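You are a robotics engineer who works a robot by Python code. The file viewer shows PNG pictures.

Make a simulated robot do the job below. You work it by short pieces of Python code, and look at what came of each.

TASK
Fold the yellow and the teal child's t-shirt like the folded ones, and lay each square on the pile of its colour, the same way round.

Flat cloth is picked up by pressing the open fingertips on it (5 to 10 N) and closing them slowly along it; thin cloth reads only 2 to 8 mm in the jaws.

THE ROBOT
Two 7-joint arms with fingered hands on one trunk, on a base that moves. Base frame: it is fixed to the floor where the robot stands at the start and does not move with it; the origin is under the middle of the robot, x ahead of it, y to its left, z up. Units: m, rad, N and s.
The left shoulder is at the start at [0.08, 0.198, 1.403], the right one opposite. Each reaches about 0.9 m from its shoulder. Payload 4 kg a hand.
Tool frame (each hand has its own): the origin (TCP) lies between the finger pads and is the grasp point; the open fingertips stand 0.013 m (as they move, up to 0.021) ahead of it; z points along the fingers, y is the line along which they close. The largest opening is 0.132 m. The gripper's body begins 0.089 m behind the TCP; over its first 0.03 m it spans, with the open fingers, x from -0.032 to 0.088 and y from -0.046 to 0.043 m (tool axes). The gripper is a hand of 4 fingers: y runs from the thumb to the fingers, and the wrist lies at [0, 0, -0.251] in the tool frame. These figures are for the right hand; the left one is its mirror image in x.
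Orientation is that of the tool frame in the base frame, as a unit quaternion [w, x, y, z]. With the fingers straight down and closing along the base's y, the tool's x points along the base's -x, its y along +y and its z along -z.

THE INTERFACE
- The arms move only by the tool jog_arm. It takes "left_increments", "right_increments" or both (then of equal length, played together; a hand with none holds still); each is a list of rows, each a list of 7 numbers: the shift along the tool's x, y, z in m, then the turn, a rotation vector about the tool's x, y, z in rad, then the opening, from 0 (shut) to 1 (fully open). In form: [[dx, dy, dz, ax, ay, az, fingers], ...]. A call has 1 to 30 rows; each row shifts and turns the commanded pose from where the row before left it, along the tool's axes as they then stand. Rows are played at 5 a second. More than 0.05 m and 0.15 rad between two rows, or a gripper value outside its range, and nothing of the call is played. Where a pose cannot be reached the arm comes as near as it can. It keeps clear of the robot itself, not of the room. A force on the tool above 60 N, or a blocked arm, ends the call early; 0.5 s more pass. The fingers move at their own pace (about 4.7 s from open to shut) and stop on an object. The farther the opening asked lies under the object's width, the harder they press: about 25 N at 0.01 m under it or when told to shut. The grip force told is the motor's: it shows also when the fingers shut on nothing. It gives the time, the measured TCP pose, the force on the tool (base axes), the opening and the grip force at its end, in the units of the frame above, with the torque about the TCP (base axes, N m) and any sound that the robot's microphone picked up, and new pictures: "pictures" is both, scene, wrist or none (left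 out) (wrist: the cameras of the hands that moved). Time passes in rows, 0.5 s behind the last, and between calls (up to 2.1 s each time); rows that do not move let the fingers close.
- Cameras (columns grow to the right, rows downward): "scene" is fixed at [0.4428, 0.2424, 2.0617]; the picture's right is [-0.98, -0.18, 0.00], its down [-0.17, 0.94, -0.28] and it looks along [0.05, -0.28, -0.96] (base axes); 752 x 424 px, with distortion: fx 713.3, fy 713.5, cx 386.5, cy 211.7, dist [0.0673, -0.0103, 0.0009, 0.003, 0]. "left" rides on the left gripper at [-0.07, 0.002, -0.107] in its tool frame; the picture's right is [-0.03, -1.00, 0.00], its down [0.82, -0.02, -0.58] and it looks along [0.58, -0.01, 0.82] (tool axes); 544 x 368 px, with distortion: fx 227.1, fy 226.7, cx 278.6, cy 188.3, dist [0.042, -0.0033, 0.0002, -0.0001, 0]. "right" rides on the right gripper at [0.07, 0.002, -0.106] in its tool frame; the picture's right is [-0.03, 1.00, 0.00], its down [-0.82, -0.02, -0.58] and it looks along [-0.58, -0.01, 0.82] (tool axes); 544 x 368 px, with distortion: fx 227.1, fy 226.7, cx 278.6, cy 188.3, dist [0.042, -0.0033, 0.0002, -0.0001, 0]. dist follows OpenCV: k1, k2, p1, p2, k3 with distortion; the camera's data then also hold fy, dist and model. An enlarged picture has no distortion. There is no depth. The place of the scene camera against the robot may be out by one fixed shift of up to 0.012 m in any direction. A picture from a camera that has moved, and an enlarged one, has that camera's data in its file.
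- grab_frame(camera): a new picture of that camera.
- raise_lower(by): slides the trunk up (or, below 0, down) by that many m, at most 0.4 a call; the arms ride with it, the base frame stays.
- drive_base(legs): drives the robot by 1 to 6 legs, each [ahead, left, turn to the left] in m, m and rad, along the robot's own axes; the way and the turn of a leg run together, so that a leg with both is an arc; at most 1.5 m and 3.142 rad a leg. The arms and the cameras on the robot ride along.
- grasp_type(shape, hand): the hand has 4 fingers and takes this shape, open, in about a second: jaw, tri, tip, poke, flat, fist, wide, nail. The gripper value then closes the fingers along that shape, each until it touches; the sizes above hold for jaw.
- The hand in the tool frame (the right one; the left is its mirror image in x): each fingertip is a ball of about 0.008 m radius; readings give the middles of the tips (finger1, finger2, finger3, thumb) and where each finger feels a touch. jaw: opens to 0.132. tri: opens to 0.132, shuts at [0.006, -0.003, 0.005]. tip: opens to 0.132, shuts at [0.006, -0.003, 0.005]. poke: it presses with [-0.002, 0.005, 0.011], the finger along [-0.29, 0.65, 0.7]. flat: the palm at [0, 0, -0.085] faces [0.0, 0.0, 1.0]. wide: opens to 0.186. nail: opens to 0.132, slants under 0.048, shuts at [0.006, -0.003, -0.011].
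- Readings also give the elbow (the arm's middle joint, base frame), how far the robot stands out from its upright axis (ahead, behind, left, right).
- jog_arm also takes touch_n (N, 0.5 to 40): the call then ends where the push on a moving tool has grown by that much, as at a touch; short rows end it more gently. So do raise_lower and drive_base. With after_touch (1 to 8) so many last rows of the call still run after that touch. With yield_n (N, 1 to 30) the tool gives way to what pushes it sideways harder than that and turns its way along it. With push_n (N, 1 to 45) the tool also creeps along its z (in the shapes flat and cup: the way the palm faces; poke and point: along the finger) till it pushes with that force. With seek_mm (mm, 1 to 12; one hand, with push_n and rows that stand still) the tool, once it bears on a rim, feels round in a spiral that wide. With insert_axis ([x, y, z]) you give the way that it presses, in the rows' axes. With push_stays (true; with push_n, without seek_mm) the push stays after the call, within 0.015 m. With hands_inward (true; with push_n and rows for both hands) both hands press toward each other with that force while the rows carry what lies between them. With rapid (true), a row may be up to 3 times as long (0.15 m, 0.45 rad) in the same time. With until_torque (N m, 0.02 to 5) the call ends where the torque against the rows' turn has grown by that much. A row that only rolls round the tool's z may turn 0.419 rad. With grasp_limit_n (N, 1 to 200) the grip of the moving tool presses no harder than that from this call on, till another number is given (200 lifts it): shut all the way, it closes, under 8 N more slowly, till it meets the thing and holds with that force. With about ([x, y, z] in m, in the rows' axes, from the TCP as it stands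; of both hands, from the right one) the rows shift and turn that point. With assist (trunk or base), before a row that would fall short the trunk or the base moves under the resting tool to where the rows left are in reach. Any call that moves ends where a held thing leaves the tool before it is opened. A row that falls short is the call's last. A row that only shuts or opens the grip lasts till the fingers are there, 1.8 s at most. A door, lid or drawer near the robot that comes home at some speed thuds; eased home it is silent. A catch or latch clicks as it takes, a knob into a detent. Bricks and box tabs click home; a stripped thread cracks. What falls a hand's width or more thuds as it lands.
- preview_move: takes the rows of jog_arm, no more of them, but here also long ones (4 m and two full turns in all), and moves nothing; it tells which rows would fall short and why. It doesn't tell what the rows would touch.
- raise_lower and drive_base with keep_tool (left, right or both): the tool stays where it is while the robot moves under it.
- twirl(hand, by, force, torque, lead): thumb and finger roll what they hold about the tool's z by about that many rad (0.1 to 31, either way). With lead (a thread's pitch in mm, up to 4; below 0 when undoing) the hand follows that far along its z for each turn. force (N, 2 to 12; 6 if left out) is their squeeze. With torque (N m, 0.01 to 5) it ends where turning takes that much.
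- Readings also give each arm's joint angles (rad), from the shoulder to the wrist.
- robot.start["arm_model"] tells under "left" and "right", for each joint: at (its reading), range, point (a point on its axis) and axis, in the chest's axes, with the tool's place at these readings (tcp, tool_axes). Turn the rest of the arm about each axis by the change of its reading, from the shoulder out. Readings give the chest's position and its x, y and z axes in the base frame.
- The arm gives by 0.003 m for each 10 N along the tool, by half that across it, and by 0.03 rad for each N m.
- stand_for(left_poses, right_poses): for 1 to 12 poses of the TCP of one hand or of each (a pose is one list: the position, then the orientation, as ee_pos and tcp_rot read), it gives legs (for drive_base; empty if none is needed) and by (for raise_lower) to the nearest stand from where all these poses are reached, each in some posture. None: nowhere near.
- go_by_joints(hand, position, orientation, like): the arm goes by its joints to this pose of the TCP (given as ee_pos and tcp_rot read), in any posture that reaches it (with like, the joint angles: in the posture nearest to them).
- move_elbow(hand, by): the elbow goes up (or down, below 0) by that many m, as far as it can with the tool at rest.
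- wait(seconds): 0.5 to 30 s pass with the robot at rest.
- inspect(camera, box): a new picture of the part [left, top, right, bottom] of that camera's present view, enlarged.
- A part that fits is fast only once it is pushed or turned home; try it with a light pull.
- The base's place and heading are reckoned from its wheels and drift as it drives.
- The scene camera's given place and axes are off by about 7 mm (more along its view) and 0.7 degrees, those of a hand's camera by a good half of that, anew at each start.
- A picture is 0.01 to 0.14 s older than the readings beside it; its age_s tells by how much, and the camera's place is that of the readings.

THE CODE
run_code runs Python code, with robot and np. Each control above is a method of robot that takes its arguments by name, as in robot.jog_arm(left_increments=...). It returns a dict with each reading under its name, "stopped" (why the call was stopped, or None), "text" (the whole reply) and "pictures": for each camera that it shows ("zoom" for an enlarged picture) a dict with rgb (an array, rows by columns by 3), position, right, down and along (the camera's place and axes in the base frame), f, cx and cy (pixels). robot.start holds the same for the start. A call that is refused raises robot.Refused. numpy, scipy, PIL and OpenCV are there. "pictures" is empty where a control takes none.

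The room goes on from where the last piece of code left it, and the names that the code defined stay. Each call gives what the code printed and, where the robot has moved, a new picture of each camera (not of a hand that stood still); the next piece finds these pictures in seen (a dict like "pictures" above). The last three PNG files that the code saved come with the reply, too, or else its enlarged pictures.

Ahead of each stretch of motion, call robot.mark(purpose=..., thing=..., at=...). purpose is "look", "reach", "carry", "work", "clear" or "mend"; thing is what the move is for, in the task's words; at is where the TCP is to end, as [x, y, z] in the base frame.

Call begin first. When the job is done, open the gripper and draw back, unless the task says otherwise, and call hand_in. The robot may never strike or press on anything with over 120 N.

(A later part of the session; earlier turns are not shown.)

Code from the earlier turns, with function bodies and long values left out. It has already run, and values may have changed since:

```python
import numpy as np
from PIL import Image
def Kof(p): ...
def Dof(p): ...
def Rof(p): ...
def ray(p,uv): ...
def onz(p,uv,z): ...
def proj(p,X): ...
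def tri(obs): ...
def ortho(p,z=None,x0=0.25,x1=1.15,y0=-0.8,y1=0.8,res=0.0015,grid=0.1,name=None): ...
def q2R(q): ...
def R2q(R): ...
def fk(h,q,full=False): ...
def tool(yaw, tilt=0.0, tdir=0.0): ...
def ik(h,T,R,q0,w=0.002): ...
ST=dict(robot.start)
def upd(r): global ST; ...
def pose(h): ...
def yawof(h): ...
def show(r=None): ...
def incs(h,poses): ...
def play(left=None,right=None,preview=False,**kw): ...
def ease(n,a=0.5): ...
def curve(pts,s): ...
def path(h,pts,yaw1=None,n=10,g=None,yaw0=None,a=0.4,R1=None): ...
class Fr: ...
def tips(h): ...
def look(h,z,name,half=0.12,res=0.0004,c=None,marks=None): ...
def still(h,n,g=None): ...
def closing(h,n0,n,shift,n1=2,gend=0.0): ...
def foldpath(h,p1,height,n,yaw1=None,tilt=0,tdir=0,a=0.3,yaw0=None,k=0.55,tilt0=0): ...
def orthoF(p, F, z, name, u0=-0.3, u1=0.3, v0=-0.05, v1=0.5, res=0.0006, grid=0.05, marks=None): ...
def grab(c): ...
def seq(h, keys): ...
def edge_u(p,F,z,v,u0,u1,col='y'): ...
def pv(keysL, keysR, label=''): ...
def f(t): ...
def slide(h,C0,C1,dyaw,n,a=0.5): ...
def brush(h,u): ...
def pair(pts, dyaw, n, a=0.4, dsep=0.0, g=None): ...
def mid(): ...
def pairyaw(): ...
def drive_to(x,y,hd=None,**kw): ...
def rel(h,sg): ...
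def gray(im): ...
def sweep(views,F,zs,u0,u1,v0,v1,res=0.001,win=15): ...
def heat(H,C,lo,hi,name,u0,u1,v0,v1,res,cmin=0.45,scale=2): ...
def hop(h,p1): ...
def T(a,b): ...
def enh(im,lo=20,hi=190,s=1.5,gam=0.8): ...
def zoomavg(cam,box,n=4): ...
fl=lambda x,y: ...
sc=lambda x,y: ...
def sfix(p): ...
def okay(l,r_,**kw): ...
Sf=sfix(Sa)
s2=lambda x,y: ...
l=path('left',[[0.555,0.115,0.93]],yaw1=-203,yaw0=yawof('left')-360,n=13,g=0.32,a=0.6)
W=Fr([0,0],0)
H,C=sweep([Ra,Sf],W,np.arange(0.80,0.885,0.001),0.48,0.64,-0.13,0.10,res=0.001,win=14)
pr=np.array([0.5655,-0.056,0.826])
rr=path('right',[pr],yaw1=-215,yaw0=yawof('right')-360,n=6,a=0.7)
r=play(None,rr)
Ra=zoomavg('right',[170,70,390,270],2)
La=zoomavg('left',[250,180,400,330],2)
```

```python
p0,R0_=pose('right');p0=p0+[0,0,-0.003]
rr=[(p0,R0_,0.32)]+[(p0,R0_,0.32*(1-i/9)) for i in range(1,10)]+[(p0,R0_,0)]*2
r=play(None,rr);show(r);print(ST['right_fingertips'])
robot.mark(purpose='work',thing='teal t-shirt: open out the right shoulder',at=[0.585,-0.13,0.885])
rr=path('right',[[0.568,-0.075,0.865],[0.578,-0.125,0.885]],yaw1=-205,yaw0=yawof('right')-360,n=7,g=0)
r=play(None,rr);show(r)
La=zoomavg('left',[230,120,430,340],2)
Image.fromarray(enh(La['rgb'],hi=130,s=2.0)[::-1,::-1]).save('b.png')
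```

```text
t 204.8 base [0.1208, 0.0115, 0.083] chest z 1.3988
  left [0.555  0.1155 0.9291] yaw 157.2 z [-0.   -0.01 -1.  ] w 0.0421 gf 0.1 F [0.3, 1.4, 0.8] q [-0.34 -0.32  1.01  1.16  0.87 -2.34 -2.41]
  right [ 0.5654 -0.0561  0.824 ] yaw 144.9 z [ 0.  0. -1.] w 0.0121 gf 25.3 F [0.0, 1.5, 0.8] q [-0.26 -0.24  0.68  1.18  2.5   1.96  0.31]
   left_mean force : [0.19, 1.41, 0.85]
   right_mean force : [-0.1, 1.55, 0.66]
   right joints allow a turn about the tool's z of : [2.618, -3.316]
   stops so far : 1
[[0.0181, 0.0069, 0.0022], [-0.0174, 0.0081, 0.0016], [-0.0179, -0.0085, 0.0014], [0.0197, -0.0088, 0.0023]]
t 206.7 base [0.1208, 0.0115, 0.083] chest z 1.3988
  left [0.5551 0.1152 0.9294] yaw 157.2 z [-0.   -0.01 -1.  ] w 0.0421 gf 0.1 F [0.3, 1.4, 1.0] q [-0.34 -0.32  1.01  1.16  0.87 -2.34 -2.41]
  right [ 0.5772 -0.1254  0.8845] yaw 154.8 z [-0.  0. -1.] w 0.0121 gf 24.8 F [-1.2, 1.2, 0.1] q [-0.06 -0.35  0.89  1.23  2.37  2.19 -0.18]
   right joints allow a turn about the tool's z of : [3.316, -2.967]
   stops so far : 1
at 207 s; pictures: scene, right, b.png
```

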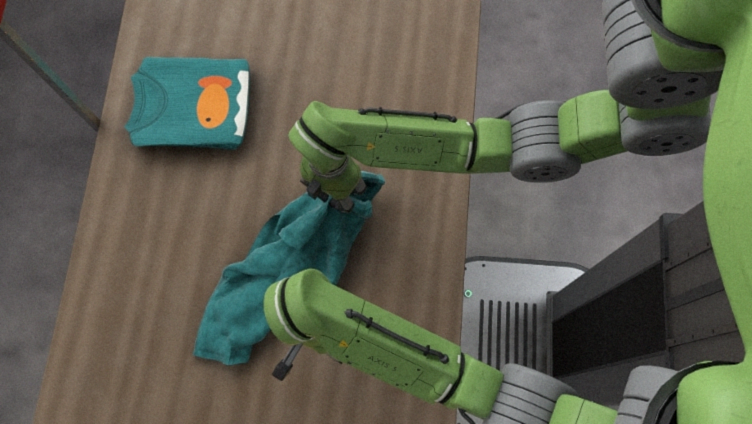

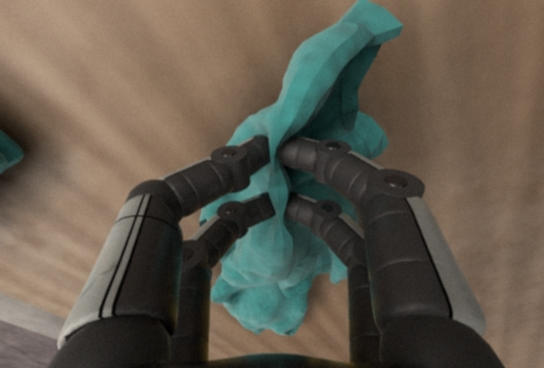

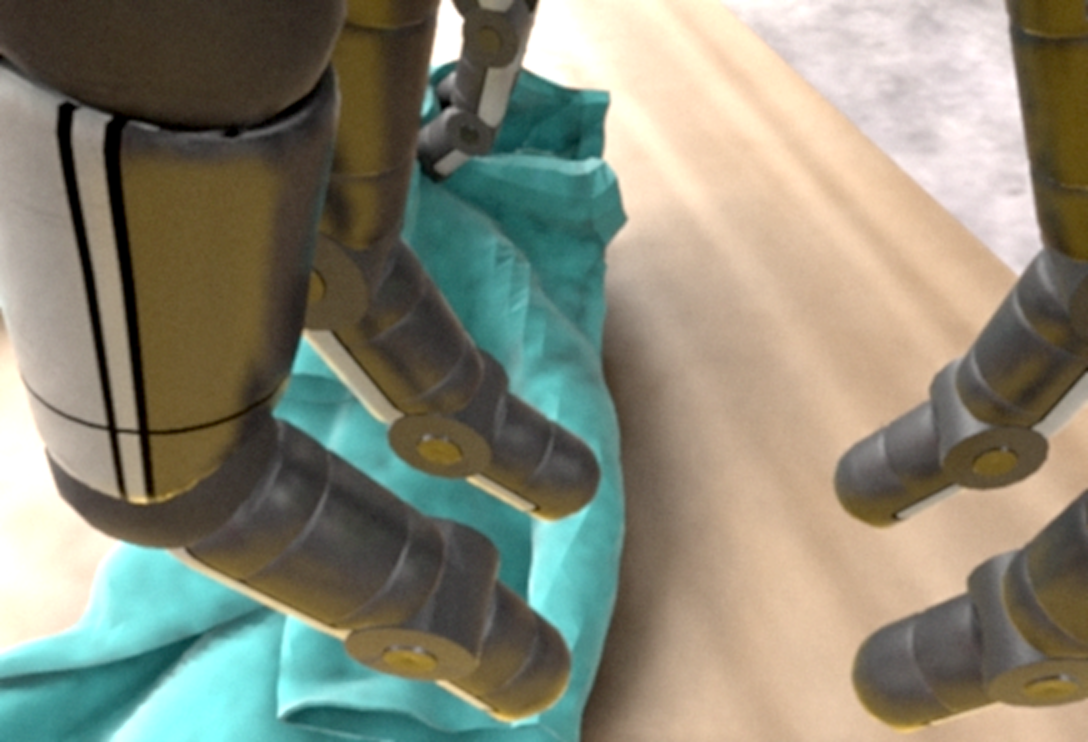

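```python
Ra=zoomavg('right',[190,30,410,260],2)
Image.fromarray(enh(Ra['rgb'],hi=150,s=2.2,gam=0.7)[::-1,::-1]).save('a.png')
Sa=zoomavg('scene',[230,155,420,290],2)
Image.fromarray(enh(Sa['rgb'],hi=150,s=1.8)).save('b.png')
La=zoomavg('left',[255,250,345,330],2)
Image.fromarray(enh(La['rgb'],hi=110,s=1.8,gam=0.7)[::-1,::-1]).save('c.png')
```

```text
at 207 s; pictures: a.png, b.png, c.png
```

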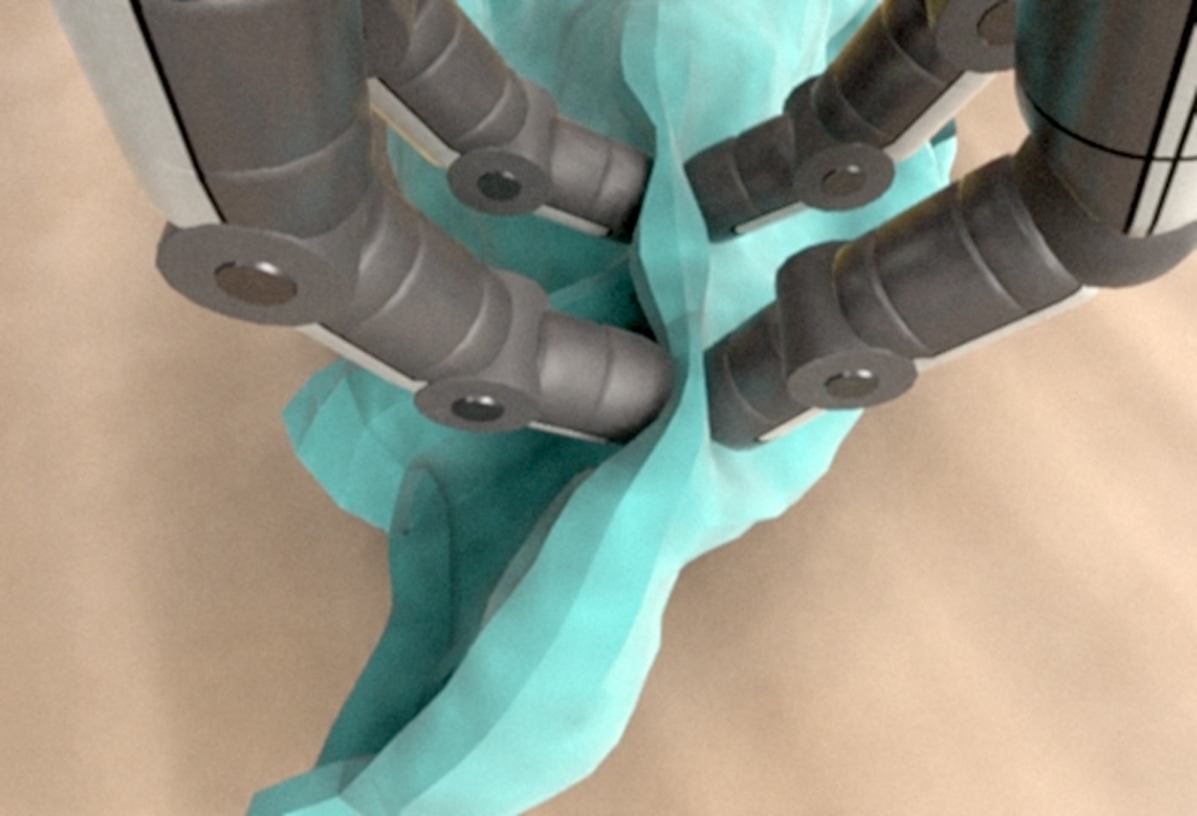

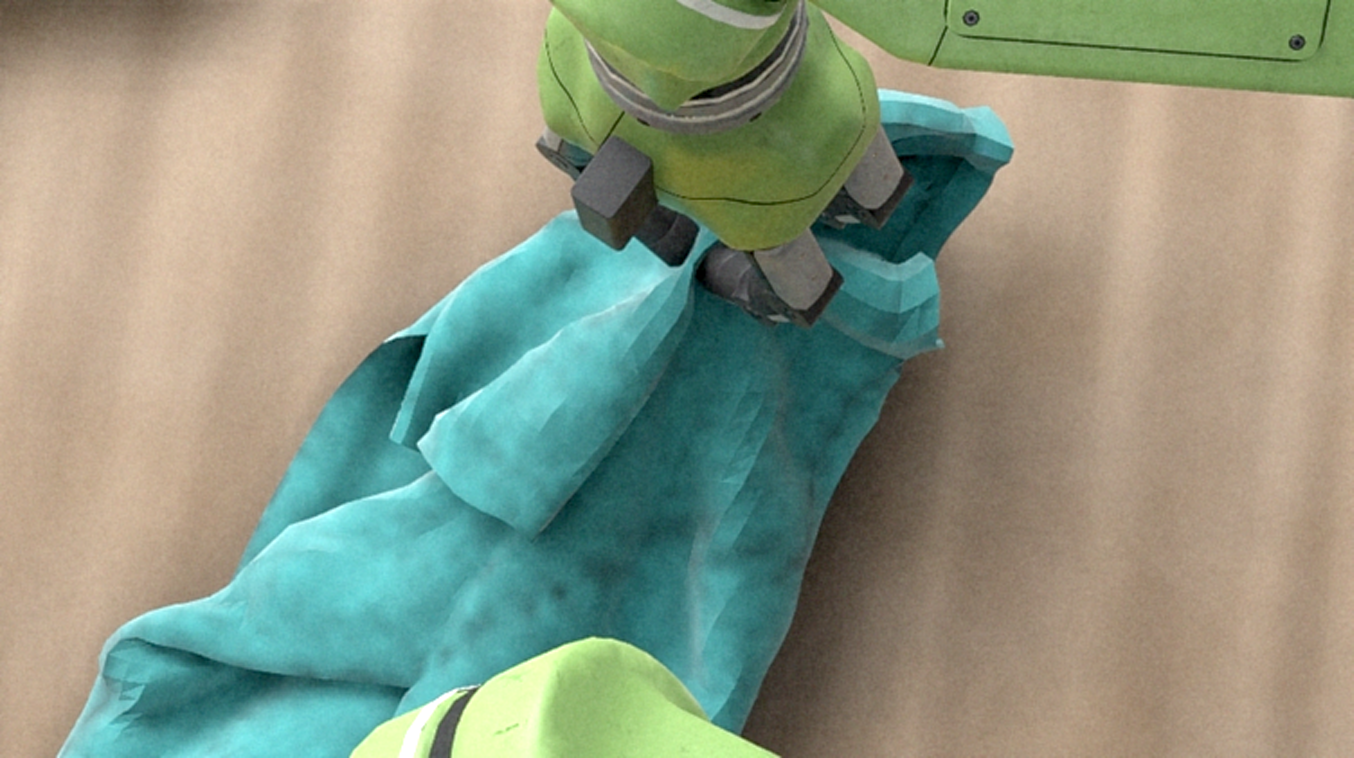

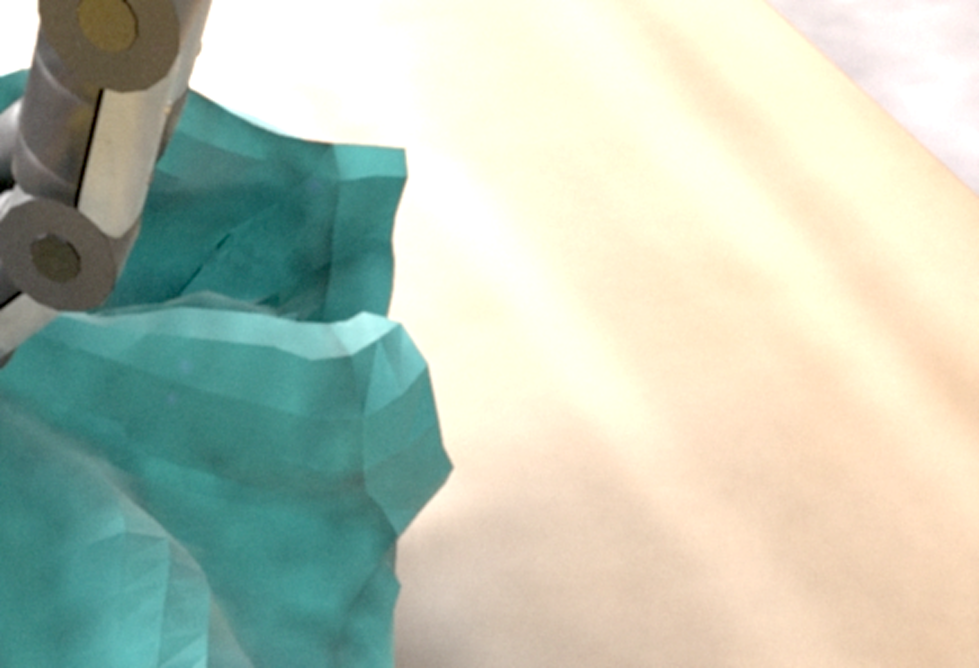

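```python
Lf=grab('left');Sf=sfix(zoomavg('scene',[230,155,420,290],1))
orthoF(Lf,W,0.818,'a.png',0.45,0.72,-0.15,0.17,res=0.0004,grid=0.02)
Image.fromarray(enh(np.array(Image.open('a.png')),hi=140,s=1.2)).save('a.png')
orthoF(Sf,W,0.818,'b.png',0.45,0.72,-0.15,0.17,res=0.0004,grid=0.02)
Image.fromarray(enh(np.array(Image.open('b.png')),hi=150,s=1.2)).save('b.png')
```

```text
at 207 s; pictures: a.png, b.png
```

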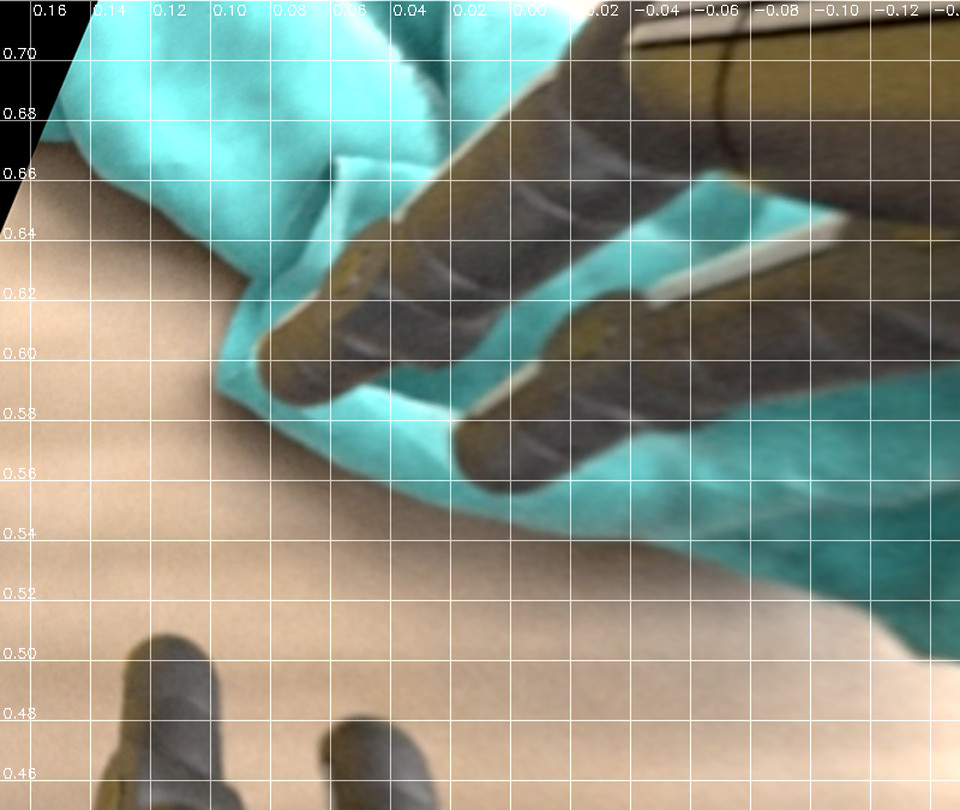

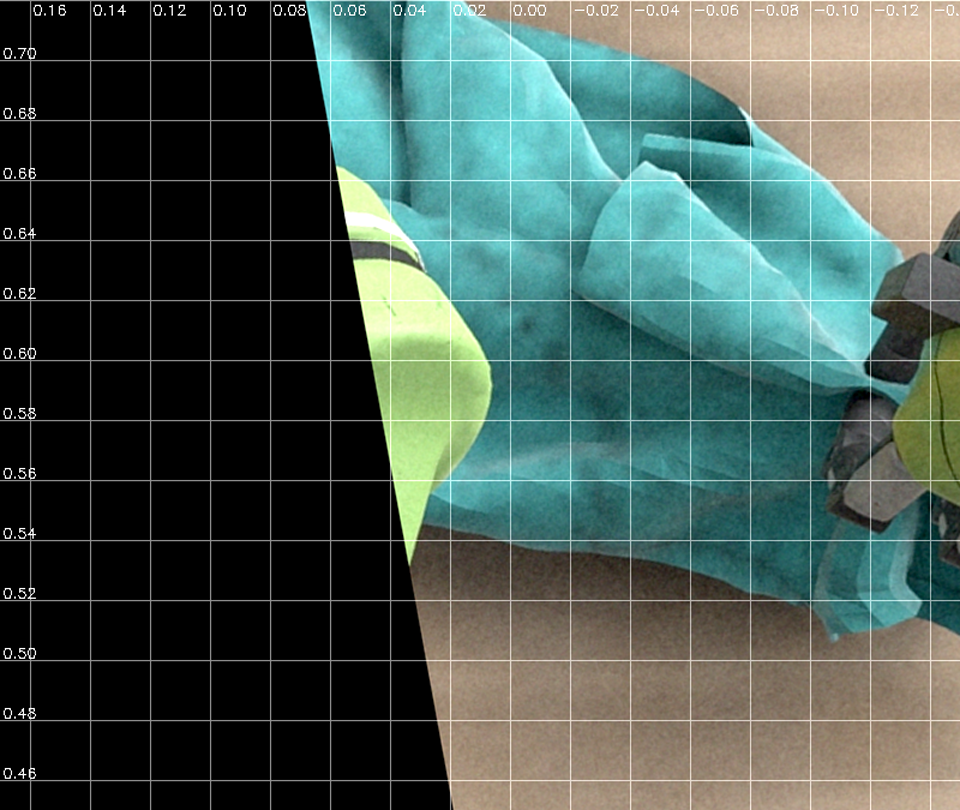

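```python
pl=np.array([0.541,-0.006,0.821])
robot.mark(purpose='reach',thing='teal t-shirt: left shoulder',at=list(map(float,pl)))
l=path('left',[[0.539,0.005,0.875],pl],yaw1=-192,yaw0=yawof('left')-360,n=10,g=0.32,a=0.7)
if okay(l,None):
    r=play(l,None);show(r)
La=zoomavg('left',[170,60,390,300],2)
Image.fromarray(enh(La['rgb'],hi=130,s=2.0)[::-1,::-1]).save('b.png')
```

```text
t 209.2 base [0.1208, 0.0115, 0.083] chest z 1.3988
  left [ 0.541  -0.0056  0.8202] yaw 167.7 z [ 0.    0.01 -1.  ] w 0.0421 gf 0.0 F [-0.3, 1.4, 0.9] q [-0.64 -0.08  0.7   0.92  0.59 -1.87 -2.21]
  right [ 0.5773 -0.1255  0.8843] yaw 154.7 z [-0.  0. -1.] w 0.0117 gf 24.7 F [-1.3, 1.4, -0.1] q [-0.06 -0.35  0.89  1.23  2.37  2.19 -0.18]
   left joints allow a turn about the tool's z of : [0.873, -5.236]
   stops so far : 1
at 209 s; pictures: scene, left, b.png
```

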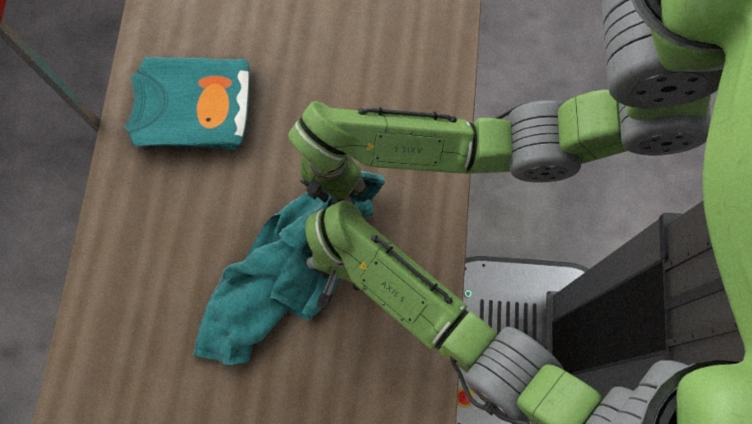

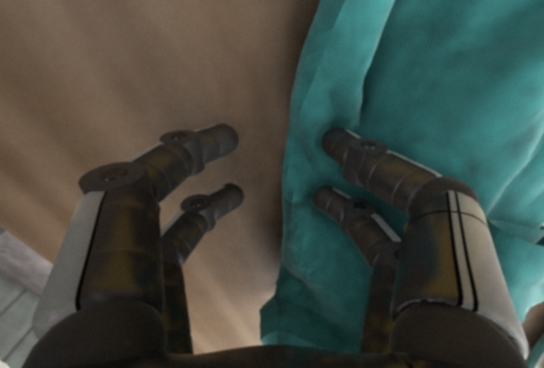

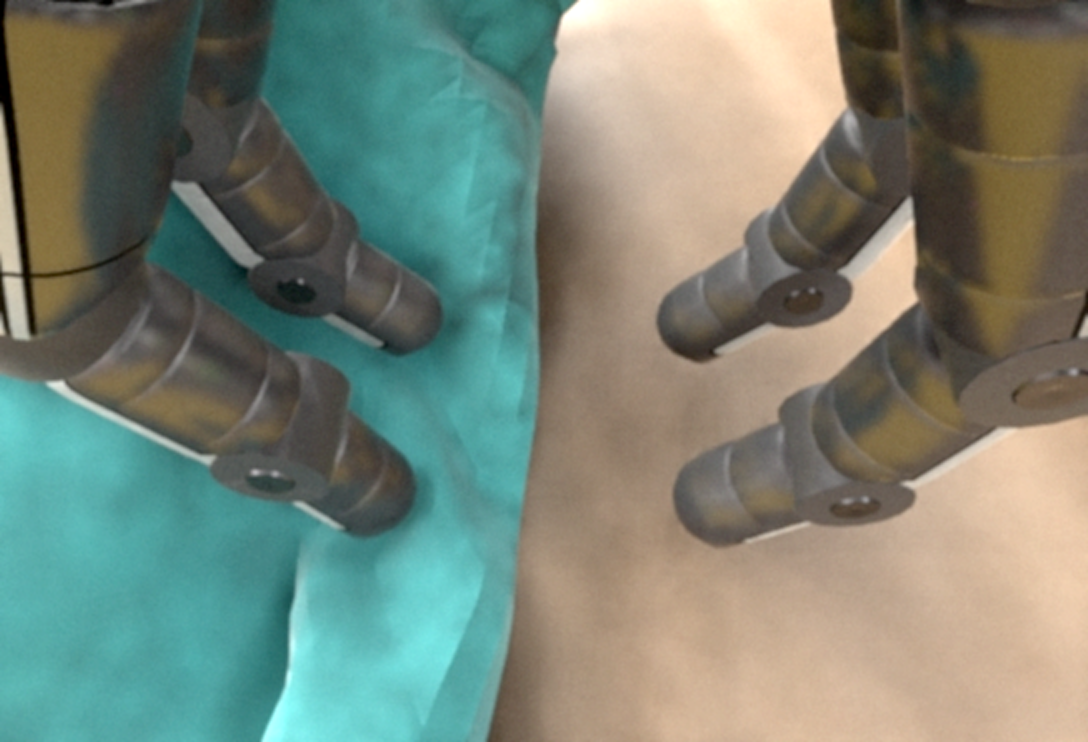

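```python
p0,R0_=pose('left');p1=np.r_[p0[:2]+[0.004,-0.001],0.8155]
l=[(p1,R0_,0.32)]*2+[(p1+np.array([0.005,-0.001,-0.001])*i/9,R0_,0.32*(1-i/9)) for i in range(1,10)];l+=[l[-1]]*2
r=play(l,None);show(r);print(ST['left_fingertips'])
La=zoomavg('left',[170,60,390,300],2)
Image.fromarray(enh(La['rgb'],hi=130,s=2.0)[::-1,::-1]).save('b.png')
```

```text
t 213.1 base [0.1208, 0.0115, 0.083] chest z 1.3988
  left [ 0.5501 -0.0072  0.815 ] yaw 167.7 z [ 0.01  0.01 -1.  ] w 0.0062 gf 25.0 F [0.4, 0.5, 1.0] q [-0.63 -0.03  0.67  0.88  0.57 -1.84 -2.23]
  right [ 0.5773 -0.1254  0.8845] yaw 154.8 z [-0.  0. -1.] w 0.0117 gf 24.9 F [-1.3, 1.2, 0.0] q [-0.06 -0.35  0.89  1.23  2.37  2.19 -0.18]
   left_mean force : [0.44, 0.49, 0.94]
   right_mean force : [-1.32, 1.19, 0.0]
   left joints allow a turn about the tool's z of : [0.698, -5.411]
   stops so far : 1
[[-0.0186, 0.0042, 0.0025], [0.0181, 0.0048, 0.0023], [0.0176, -0.005, 0.0021], [-0.018, -0.0064, 0.0026]]
at 213 s; pictures: scene, left, b.png
```

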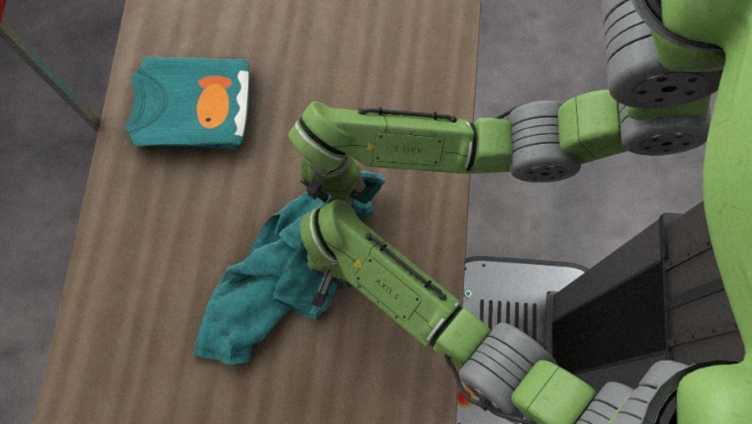

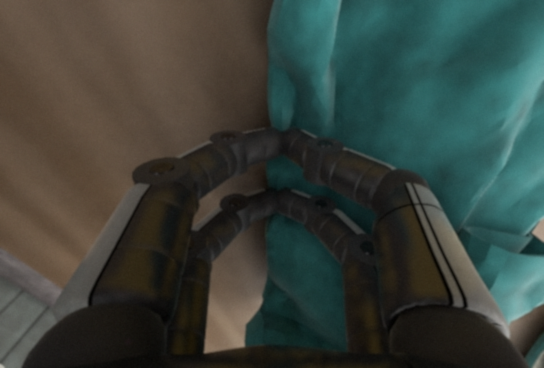

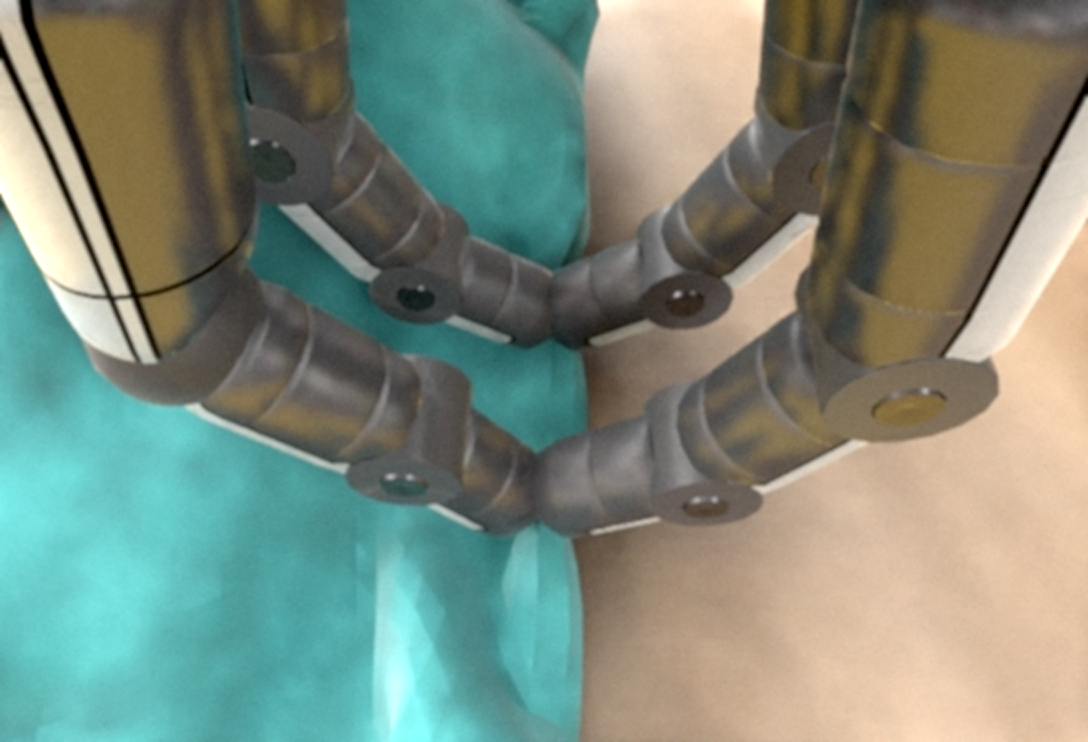

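```python
robot.mark(purpose='mend',thing='teal t-shirt: left shoulder',at=[0.555,-0.008,0.812])
p0,R0_=pose('left');din=-R0_[:,1];din[2]=0
l=seq('left',[(2,p0+[0,0,0.018],None,0.0),(5,p0+din*0.010+[0,0,0.02],None,0.24),(3,p0+din*0.010,None,0.24)])
r=play(l,None);show(r)
r=play(closing('left',9,8,din*0.004),None,push_n=7);show(r);print(ST['left_fingertips'])
La=zoomavg('left',[170,60,390,300],2)
Image.fromarray(enh(La['rgb'],hi=130,s=2.0)[::-1,::-1]).save('b.png')
```

```text
t 215.4 base [0.1208, 0.0115, 0.083] chest z 1.3989
  left [ 0.5609 -0.0099  0.8166] yaw 167.7 z [ 0.01  0.   -1.  ] w 0.0316 gf 0.0 F [0.6, 1.1, 5.8] q [-0.62  0.02  0.65  0.85  0.56 -1.83 -2.24]
  right [ 0.5771 -0.1254  0.8846] yaw 154.8 z [ 0.  0. -1.] w 0.0117 gf 25.1 F [-1.3, 1.1, 0.2] q [-0.06 -0.35  0.89  1.23  2.37  2.19 -0.18]
   left joints allow a turn about the tool's z of : [0.698, -5.411]
   stops so far : 1
t 221.4 base [0.1208, 0.0115, 0.083] chest z 1.3988
  left [ 0.5645 -0.0111  0.8132] yaw 167.7 z [ 0.01  0.   -1.  ] w 0.007 gf 25.2 F [-2.3, 1.2, 8.0] q [-0.62  0.04  0.63  0.83  0.56 -1.81 -2.25]
  right [ 0.5772 -0.1251  0.8847] yaw 154.7 z [ 0.  0. -1.] w 0.0117 gf 24.9 F [-0.5, 0.8, 0.5] q [-0.07 -0.35  0.89  1.22  2.37  2.19 -0.18]
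   left_mean force : [-1.62, 0.9, 6.37]
   right_mean force : [-0.47, 0.82, 0.59]
   left joints allow a turn about the tool's z of : [0.698, -5.411]
   stops so far : 1
[[-0.018, 0.0071, 0.0026], [0.018, 0.0088, 0.0037], [0.0181, -0.0072, 0.0027], [-0.0179, -0.0082, 0.0037]]
at 221 s; pictures: scene, left, b.png
```

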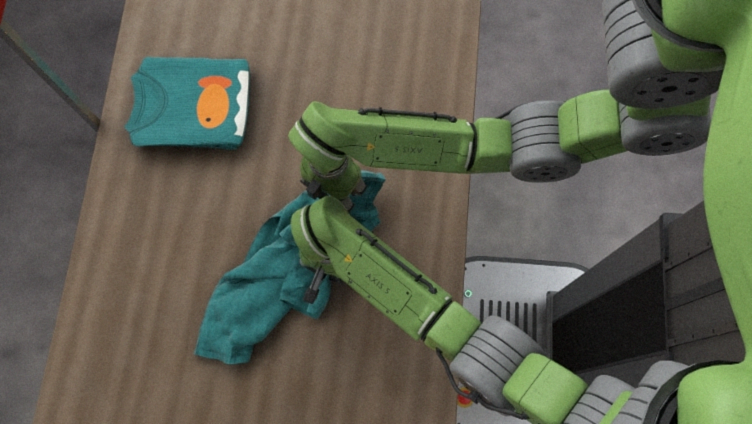

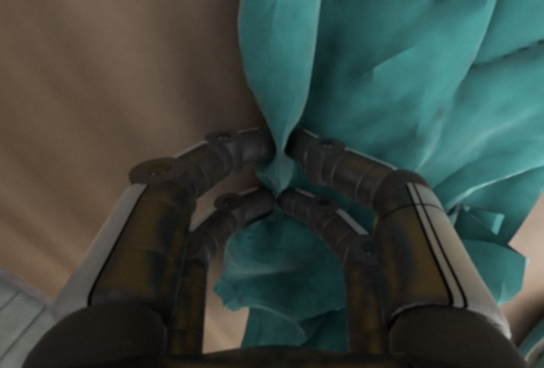

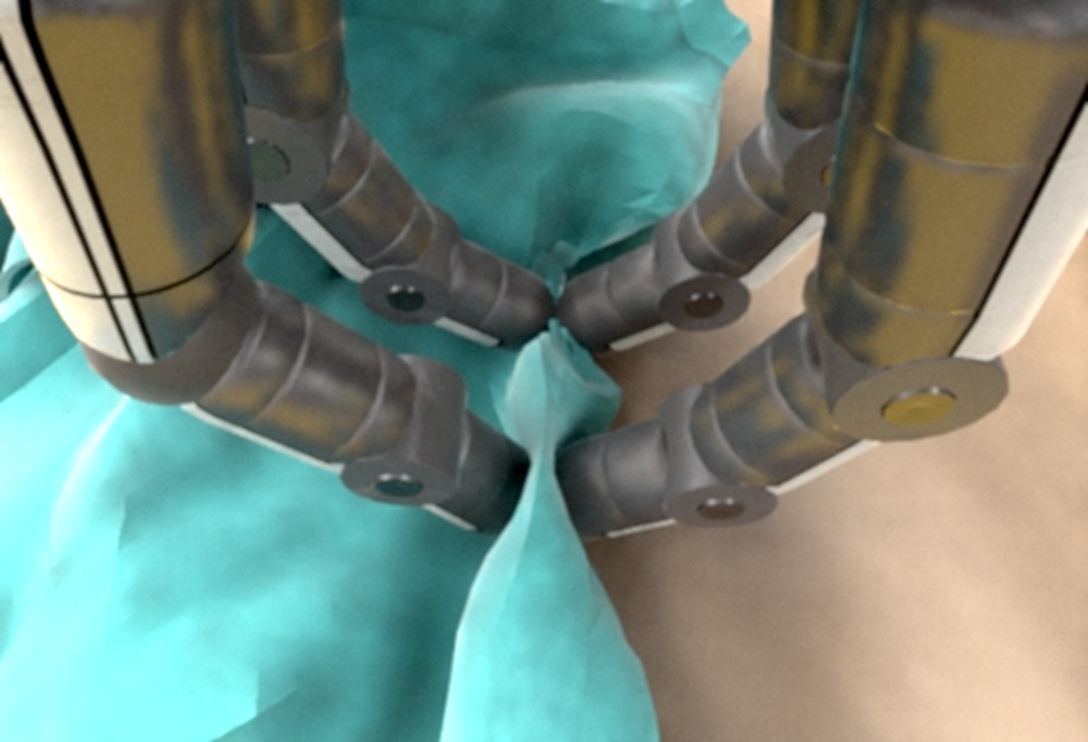

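```python
robot.mark(purpose='mend',thing='teal t-shirt: let the back slip out of the right hand',at=[0.6,-0.17,0.845])
pr,Rr=pose('right');pl,Rl=pose('left');dout=-Rr[:,1];dout[2]=0
rr=seq('right',[(4,np.r_[pr[:2]+[0.008,-0.02],0.845],None,0.0),(5,np.r_[pr[:2]+[0.008,-0.02]+dout[:2]*0.014,0.842],None,0.25),(4,np.r_[pr[:2]+[0.008,-0.02]+dout[:2]*0.024,0.842],None,0.25)])
l=seq('left',[(4,pl+[0,0.0,0.015],None,0.0),(5,pl+[-0.008,0.012,0.016],None,0.0),(4,pl+[-0.025,0.045,0.016],None,0.0)])
if okay(l,rr):
    r=play(l,rr);show(r)
Ra=zoomavg('right',[150,10,420,290],2)
Image.fromarray(enh(Ra['rgb'],hi=160,s=2.2,gam=0.8)[::-1,::-1]).save('a.png')
Sa=zoomavg('scene',[220,140,420,300],2)
Image.fromarray(enh(Sa['rgb'],hi=150,s=1.8)).save('b.png')
```

```text
t 224.5 base [0.1208, 0.0115, 0.083] chest z 1.3988
  left [0.5391 0.0345 0.8272] yaw 167.7 z [ 0.01  0.01 -1.  ] w 0.007 gf 24.8 F [-0.6, 0.7, 1.1] q [-0.56 -0.18  0.76  1.    0.61 -1.92 -2.27]
  right [ 0.607  -0.1553  0.8418] yaw 154.8 z [-0.  0. -1.] w 0.0324 gf 0.0 F [0.6, 0.7, 0.4] q [ 0.02 -0.2   0.74  1.1   2.48  2.01 -0.17]
   left joints allow a turn about the tool's z of : [0.698, -5.411]
   right joints allow a turn about the tool's z of : [3.142, -2.967]
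   stops so far : 1
at 224 s; pictures: scene, right, left, a.png, b.png
```

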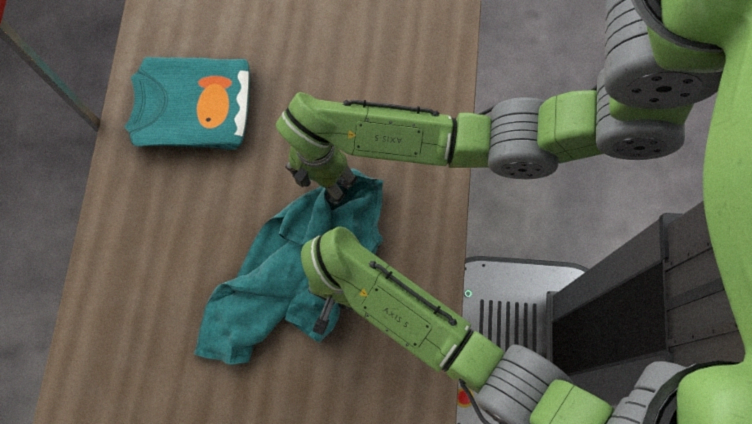

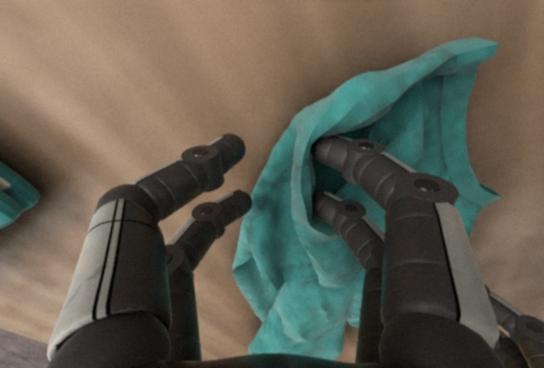

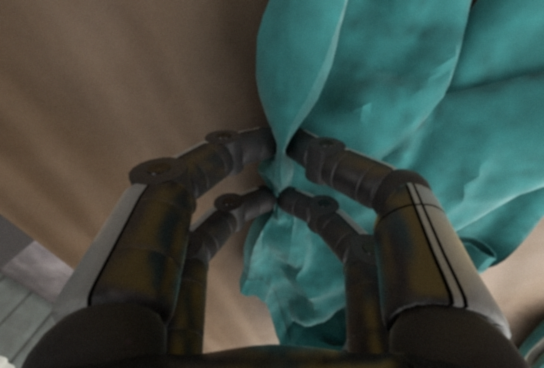

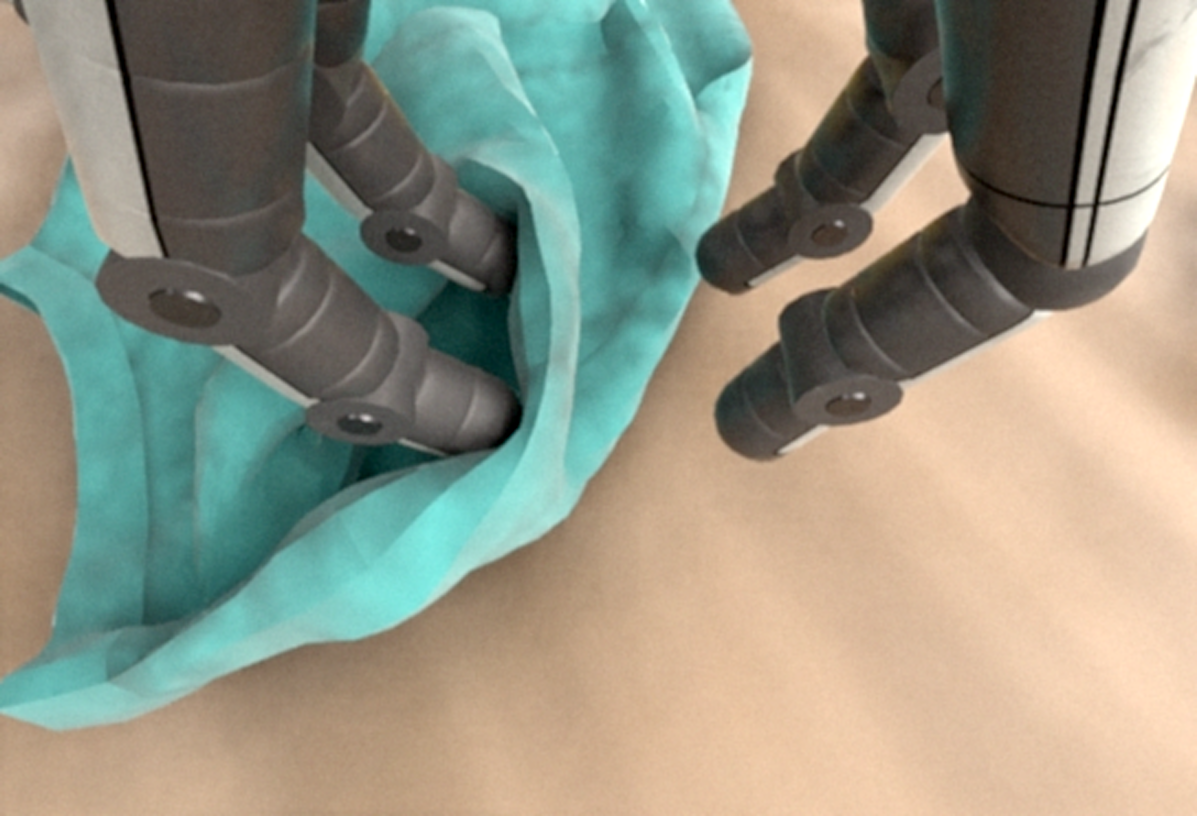

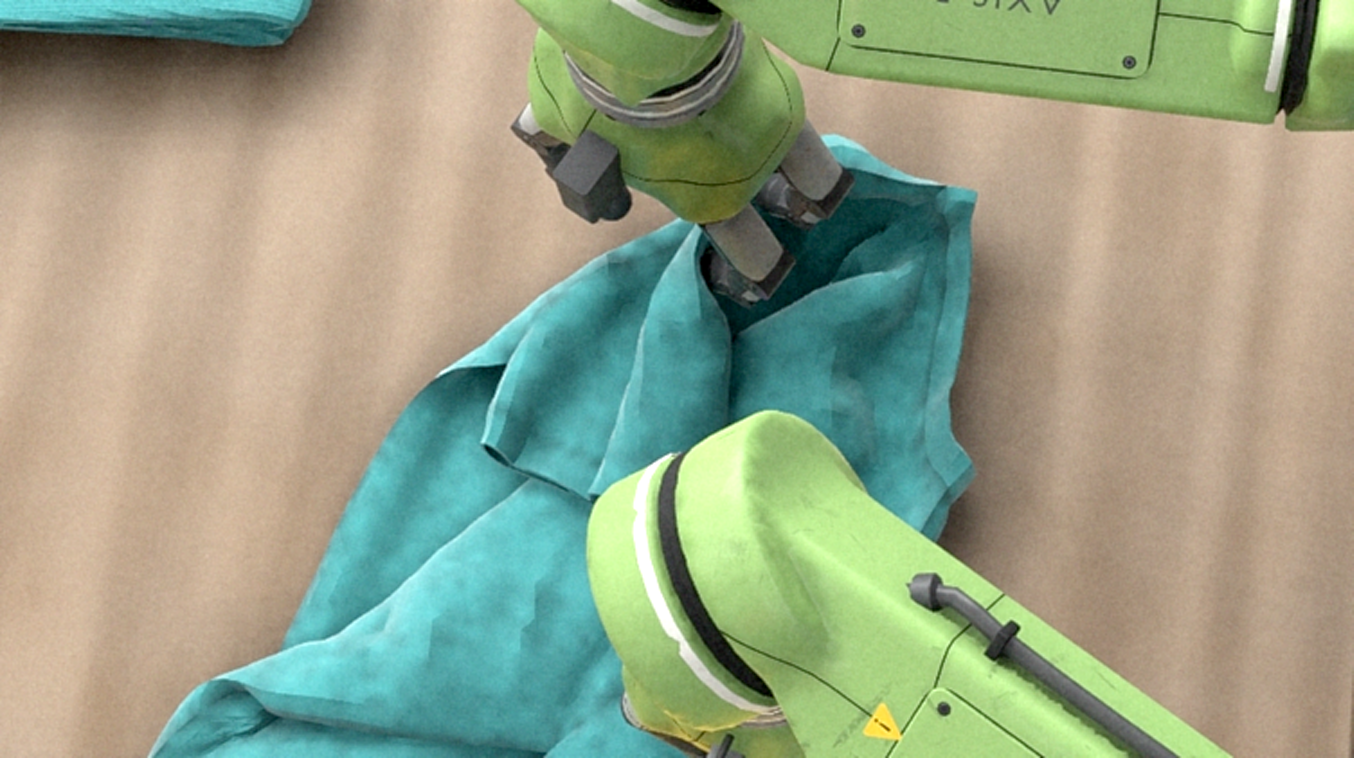

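```python
robot.mark(purpose='reach',thing='teal t-shirt: right shoulder',at=[0.597,-0.15,0.84])
r=play(None,closing('right',0,7,-dout*0.011+[0,0,-0.002]));show(r);print(ST['right_fingertips'])
Ra=zoomavg('right',[150,10,420,290],2)
Image.fromarray(enh(Ra['rgb'],hi=160,s=2.2,gam=0.8)[::-1,::-1]).save('a.png')
```

```text
t 226.7 base [0.1208, 0.0115, 0.083] chest z 1.3988
  left [0.5391 0.0343 0.827 ] yaw 167.7 z [ 0.01  0.01 -1.  ] w 0.007 gf 25.4 F [-0.5, 0.6, 1.0] q [-0.56 -0.18  0.76  1.    0.61 -1.92 -2.27]
  right [ 0.5968 -0.1505  0.8397] yaw 154.8 z [-0.  0. -1.] w 0.0 gf 25.7 F [2.8, 0.5, -0.4] q [ 0.01 -0.23  0.74  1.13  2.48  2.01 -0.15]
   left_mean force : [-0.64, 0.65, 1.07]
   right_mean force : [2.68, 0.62, -0.48]
   right joints allow a turn about the tool's z of : [3.142, -2.967]
   stops so far : 1
[[0.0174, 0.0094, 0.0072], [-0.0181, 0.008, 0.0069], [-0.0173, -0.0076, 0.007], [0.0187, -0.0066, 0.0073]]
at 227 s; pictures: scene, right, a.png
```

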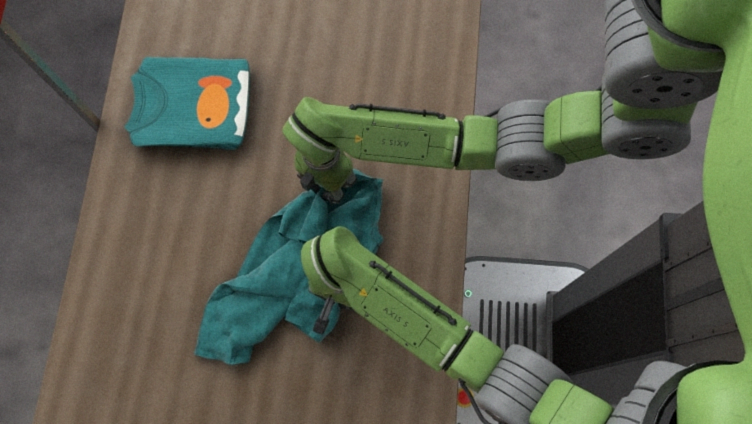

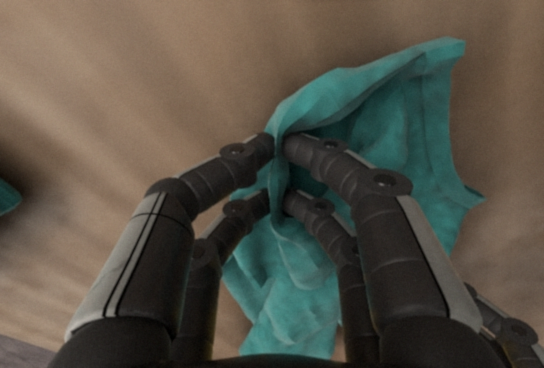

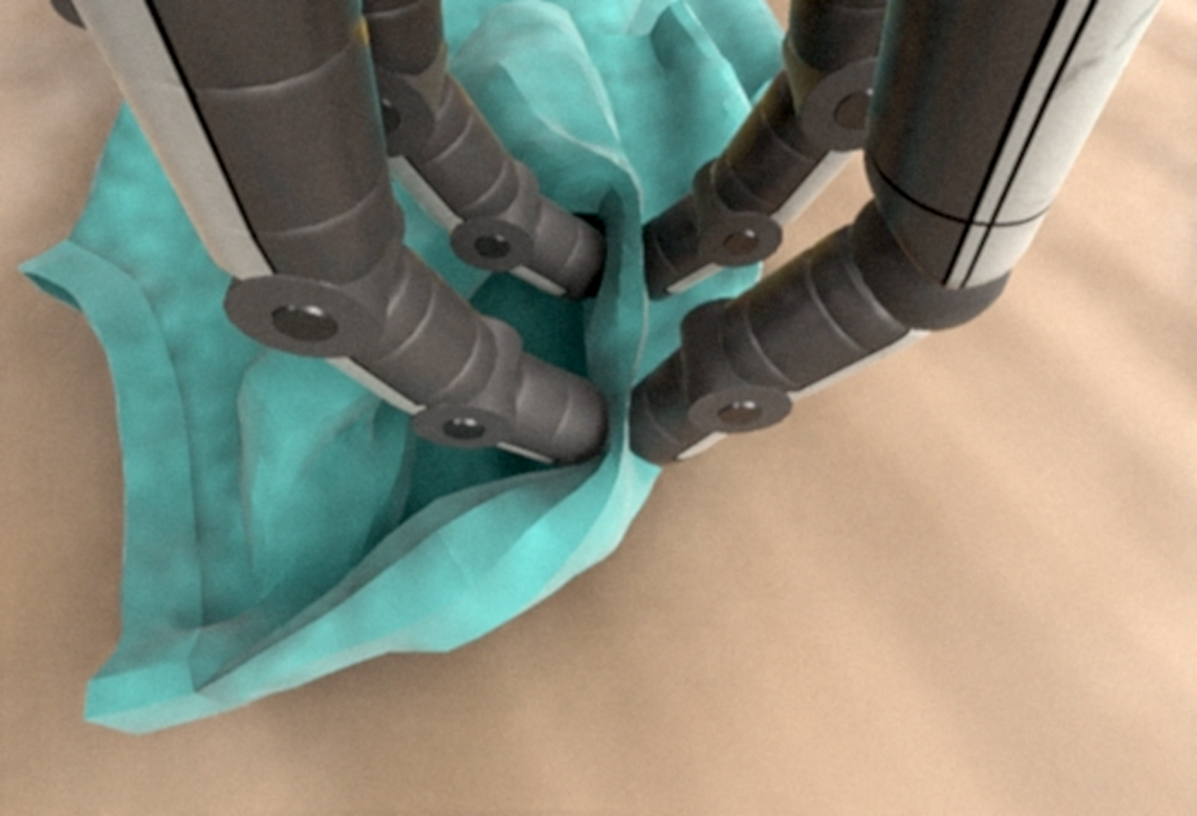

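```python
TF=Fr([0.87,0.085],94.7)   # the teal shirt as it is to lie: origin at the hem's middle, u to the left, v toward me
robot.mark(purpose='work',thing='teal t-shirt: hold it up by the shoulders',at=list(map(float,TF.P(0.13,0.22,1.05))))
l=path('left',[TF.P(0.085,0.31,0.92),TF.P(0.128,0.24,1.03)],yaw1=-175.3,yaw0=yawof('left')-360,n=24,a=0.3)
rr=path('right',[TF.P(-0.155,0.28,0.93),TF.P(-0.128,0.24,1.03)],yaw1=4.7,n=24,a=0.3)
print(max(np.linalg.norm(a[0]-b[0]) for a,b in zip(l,rr)))
if okay(l,rr):
    r=play(l,rr);show(r)
```

```text
0.256
t 232.2 base [0.1208, 0.0115, 0.083] chest z 1.4027
  left [0.6208 0.1939 1.0295] yaw -175.1 z [ 0. -0. -1.] w 0.007 gf 25.1 F [0.2, 0.7, 0.2] q [-0.13 -0.16  1.28  0.85  1.05 -2.59 -1.96]
  right [ 0.6421 -0.0616  1.0298] yaw 4.5 z [-0. -0. -1.] w 0.0 gf 24.5 F [-0.7, 0.8, -0.2] q [-0.19 -0.02  0.99  1.09  1.82  2.88  2.02]
   left joints allow a turn about the tool's z of : [1.222, -5.061]
   right joints allow a turn about the tool's z of : [0.873, -5.411]
   stops so far : 1
at 232 s; pictures: scene, right, left
```

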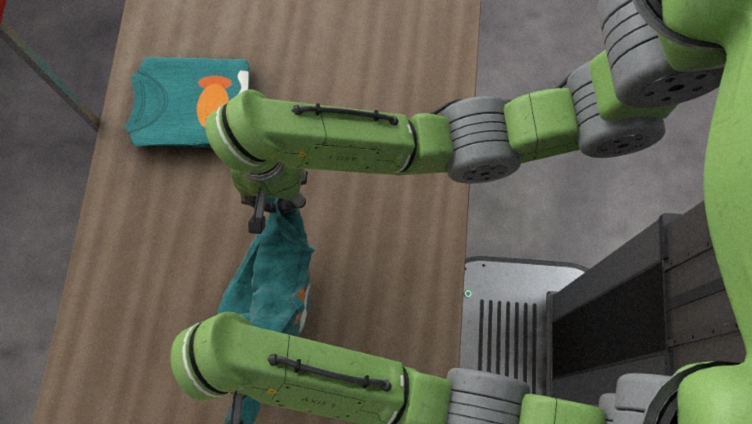

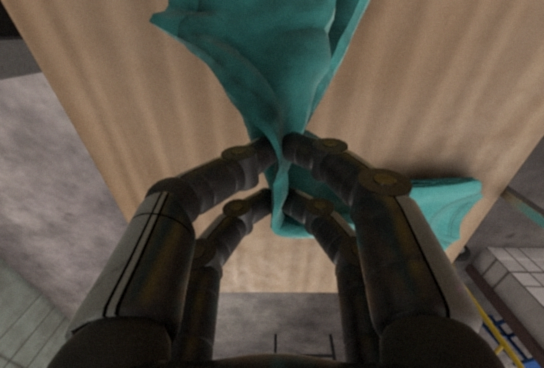

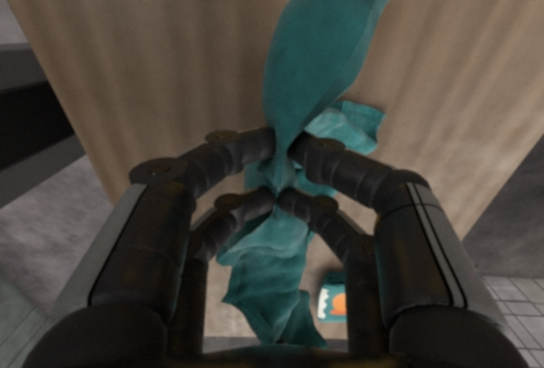

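```python
robot.mark(purpose='work',thing='teal t-shirt: hold it up by the shoulders',at=list(map(float,TF.P(0.137,0.0,1.26))))
l=path('left',[TF.P(0.133,0.14,1.17),TF.P(0.137,0.0,1.26)],n=16,R1=tool(-175.3,42,4.7),a=0.6)
rr=path('right',[TF.P(-0.133,0.14,1.17),TF.P(-0.137,0.0,1.26)],n=16,R1=tool(4.7,42,4.7),a=0.6)
if okay(l,rr):
    r=play(l,rr);show(r)
    Sa=zoomavg('scene',[0,100,300,424],2)
    Image.fromarray(enh(Sa['rgb'],hi=150,s=1.6)).save('b.png')
```

```text
t 236.0 base [0.1208, 0.0115, 0.083] chest z 1.4063
  left [0.8595 0.2207 1.2589] yaw -175.5 z [ 0.66  0.06 -0.75] w 0.007 gf 25.0 F [0.1, -0.2, -0.3] q [-0.1   0.55  0.83  0.95  0.56 -1.95 -2.44]
  right [ 0.8805 -0.0515  1.261 ] yaw 4.3 z [ 0.67  0.06 -0.74] w 0.0 gf 25.1 F [0.2, -0.7, 1.3] q [-0.14  0.69  0.48  1.24  2.35  2.07  2.54]
   left joints allow a turn about the tool's z of : [0.524, -5.585]
   right joints allow a turn about the tool's z of : [0.349, -5.76]
   stops so far : 1
at 236 s; pictures: scene, right, left, b.png
```

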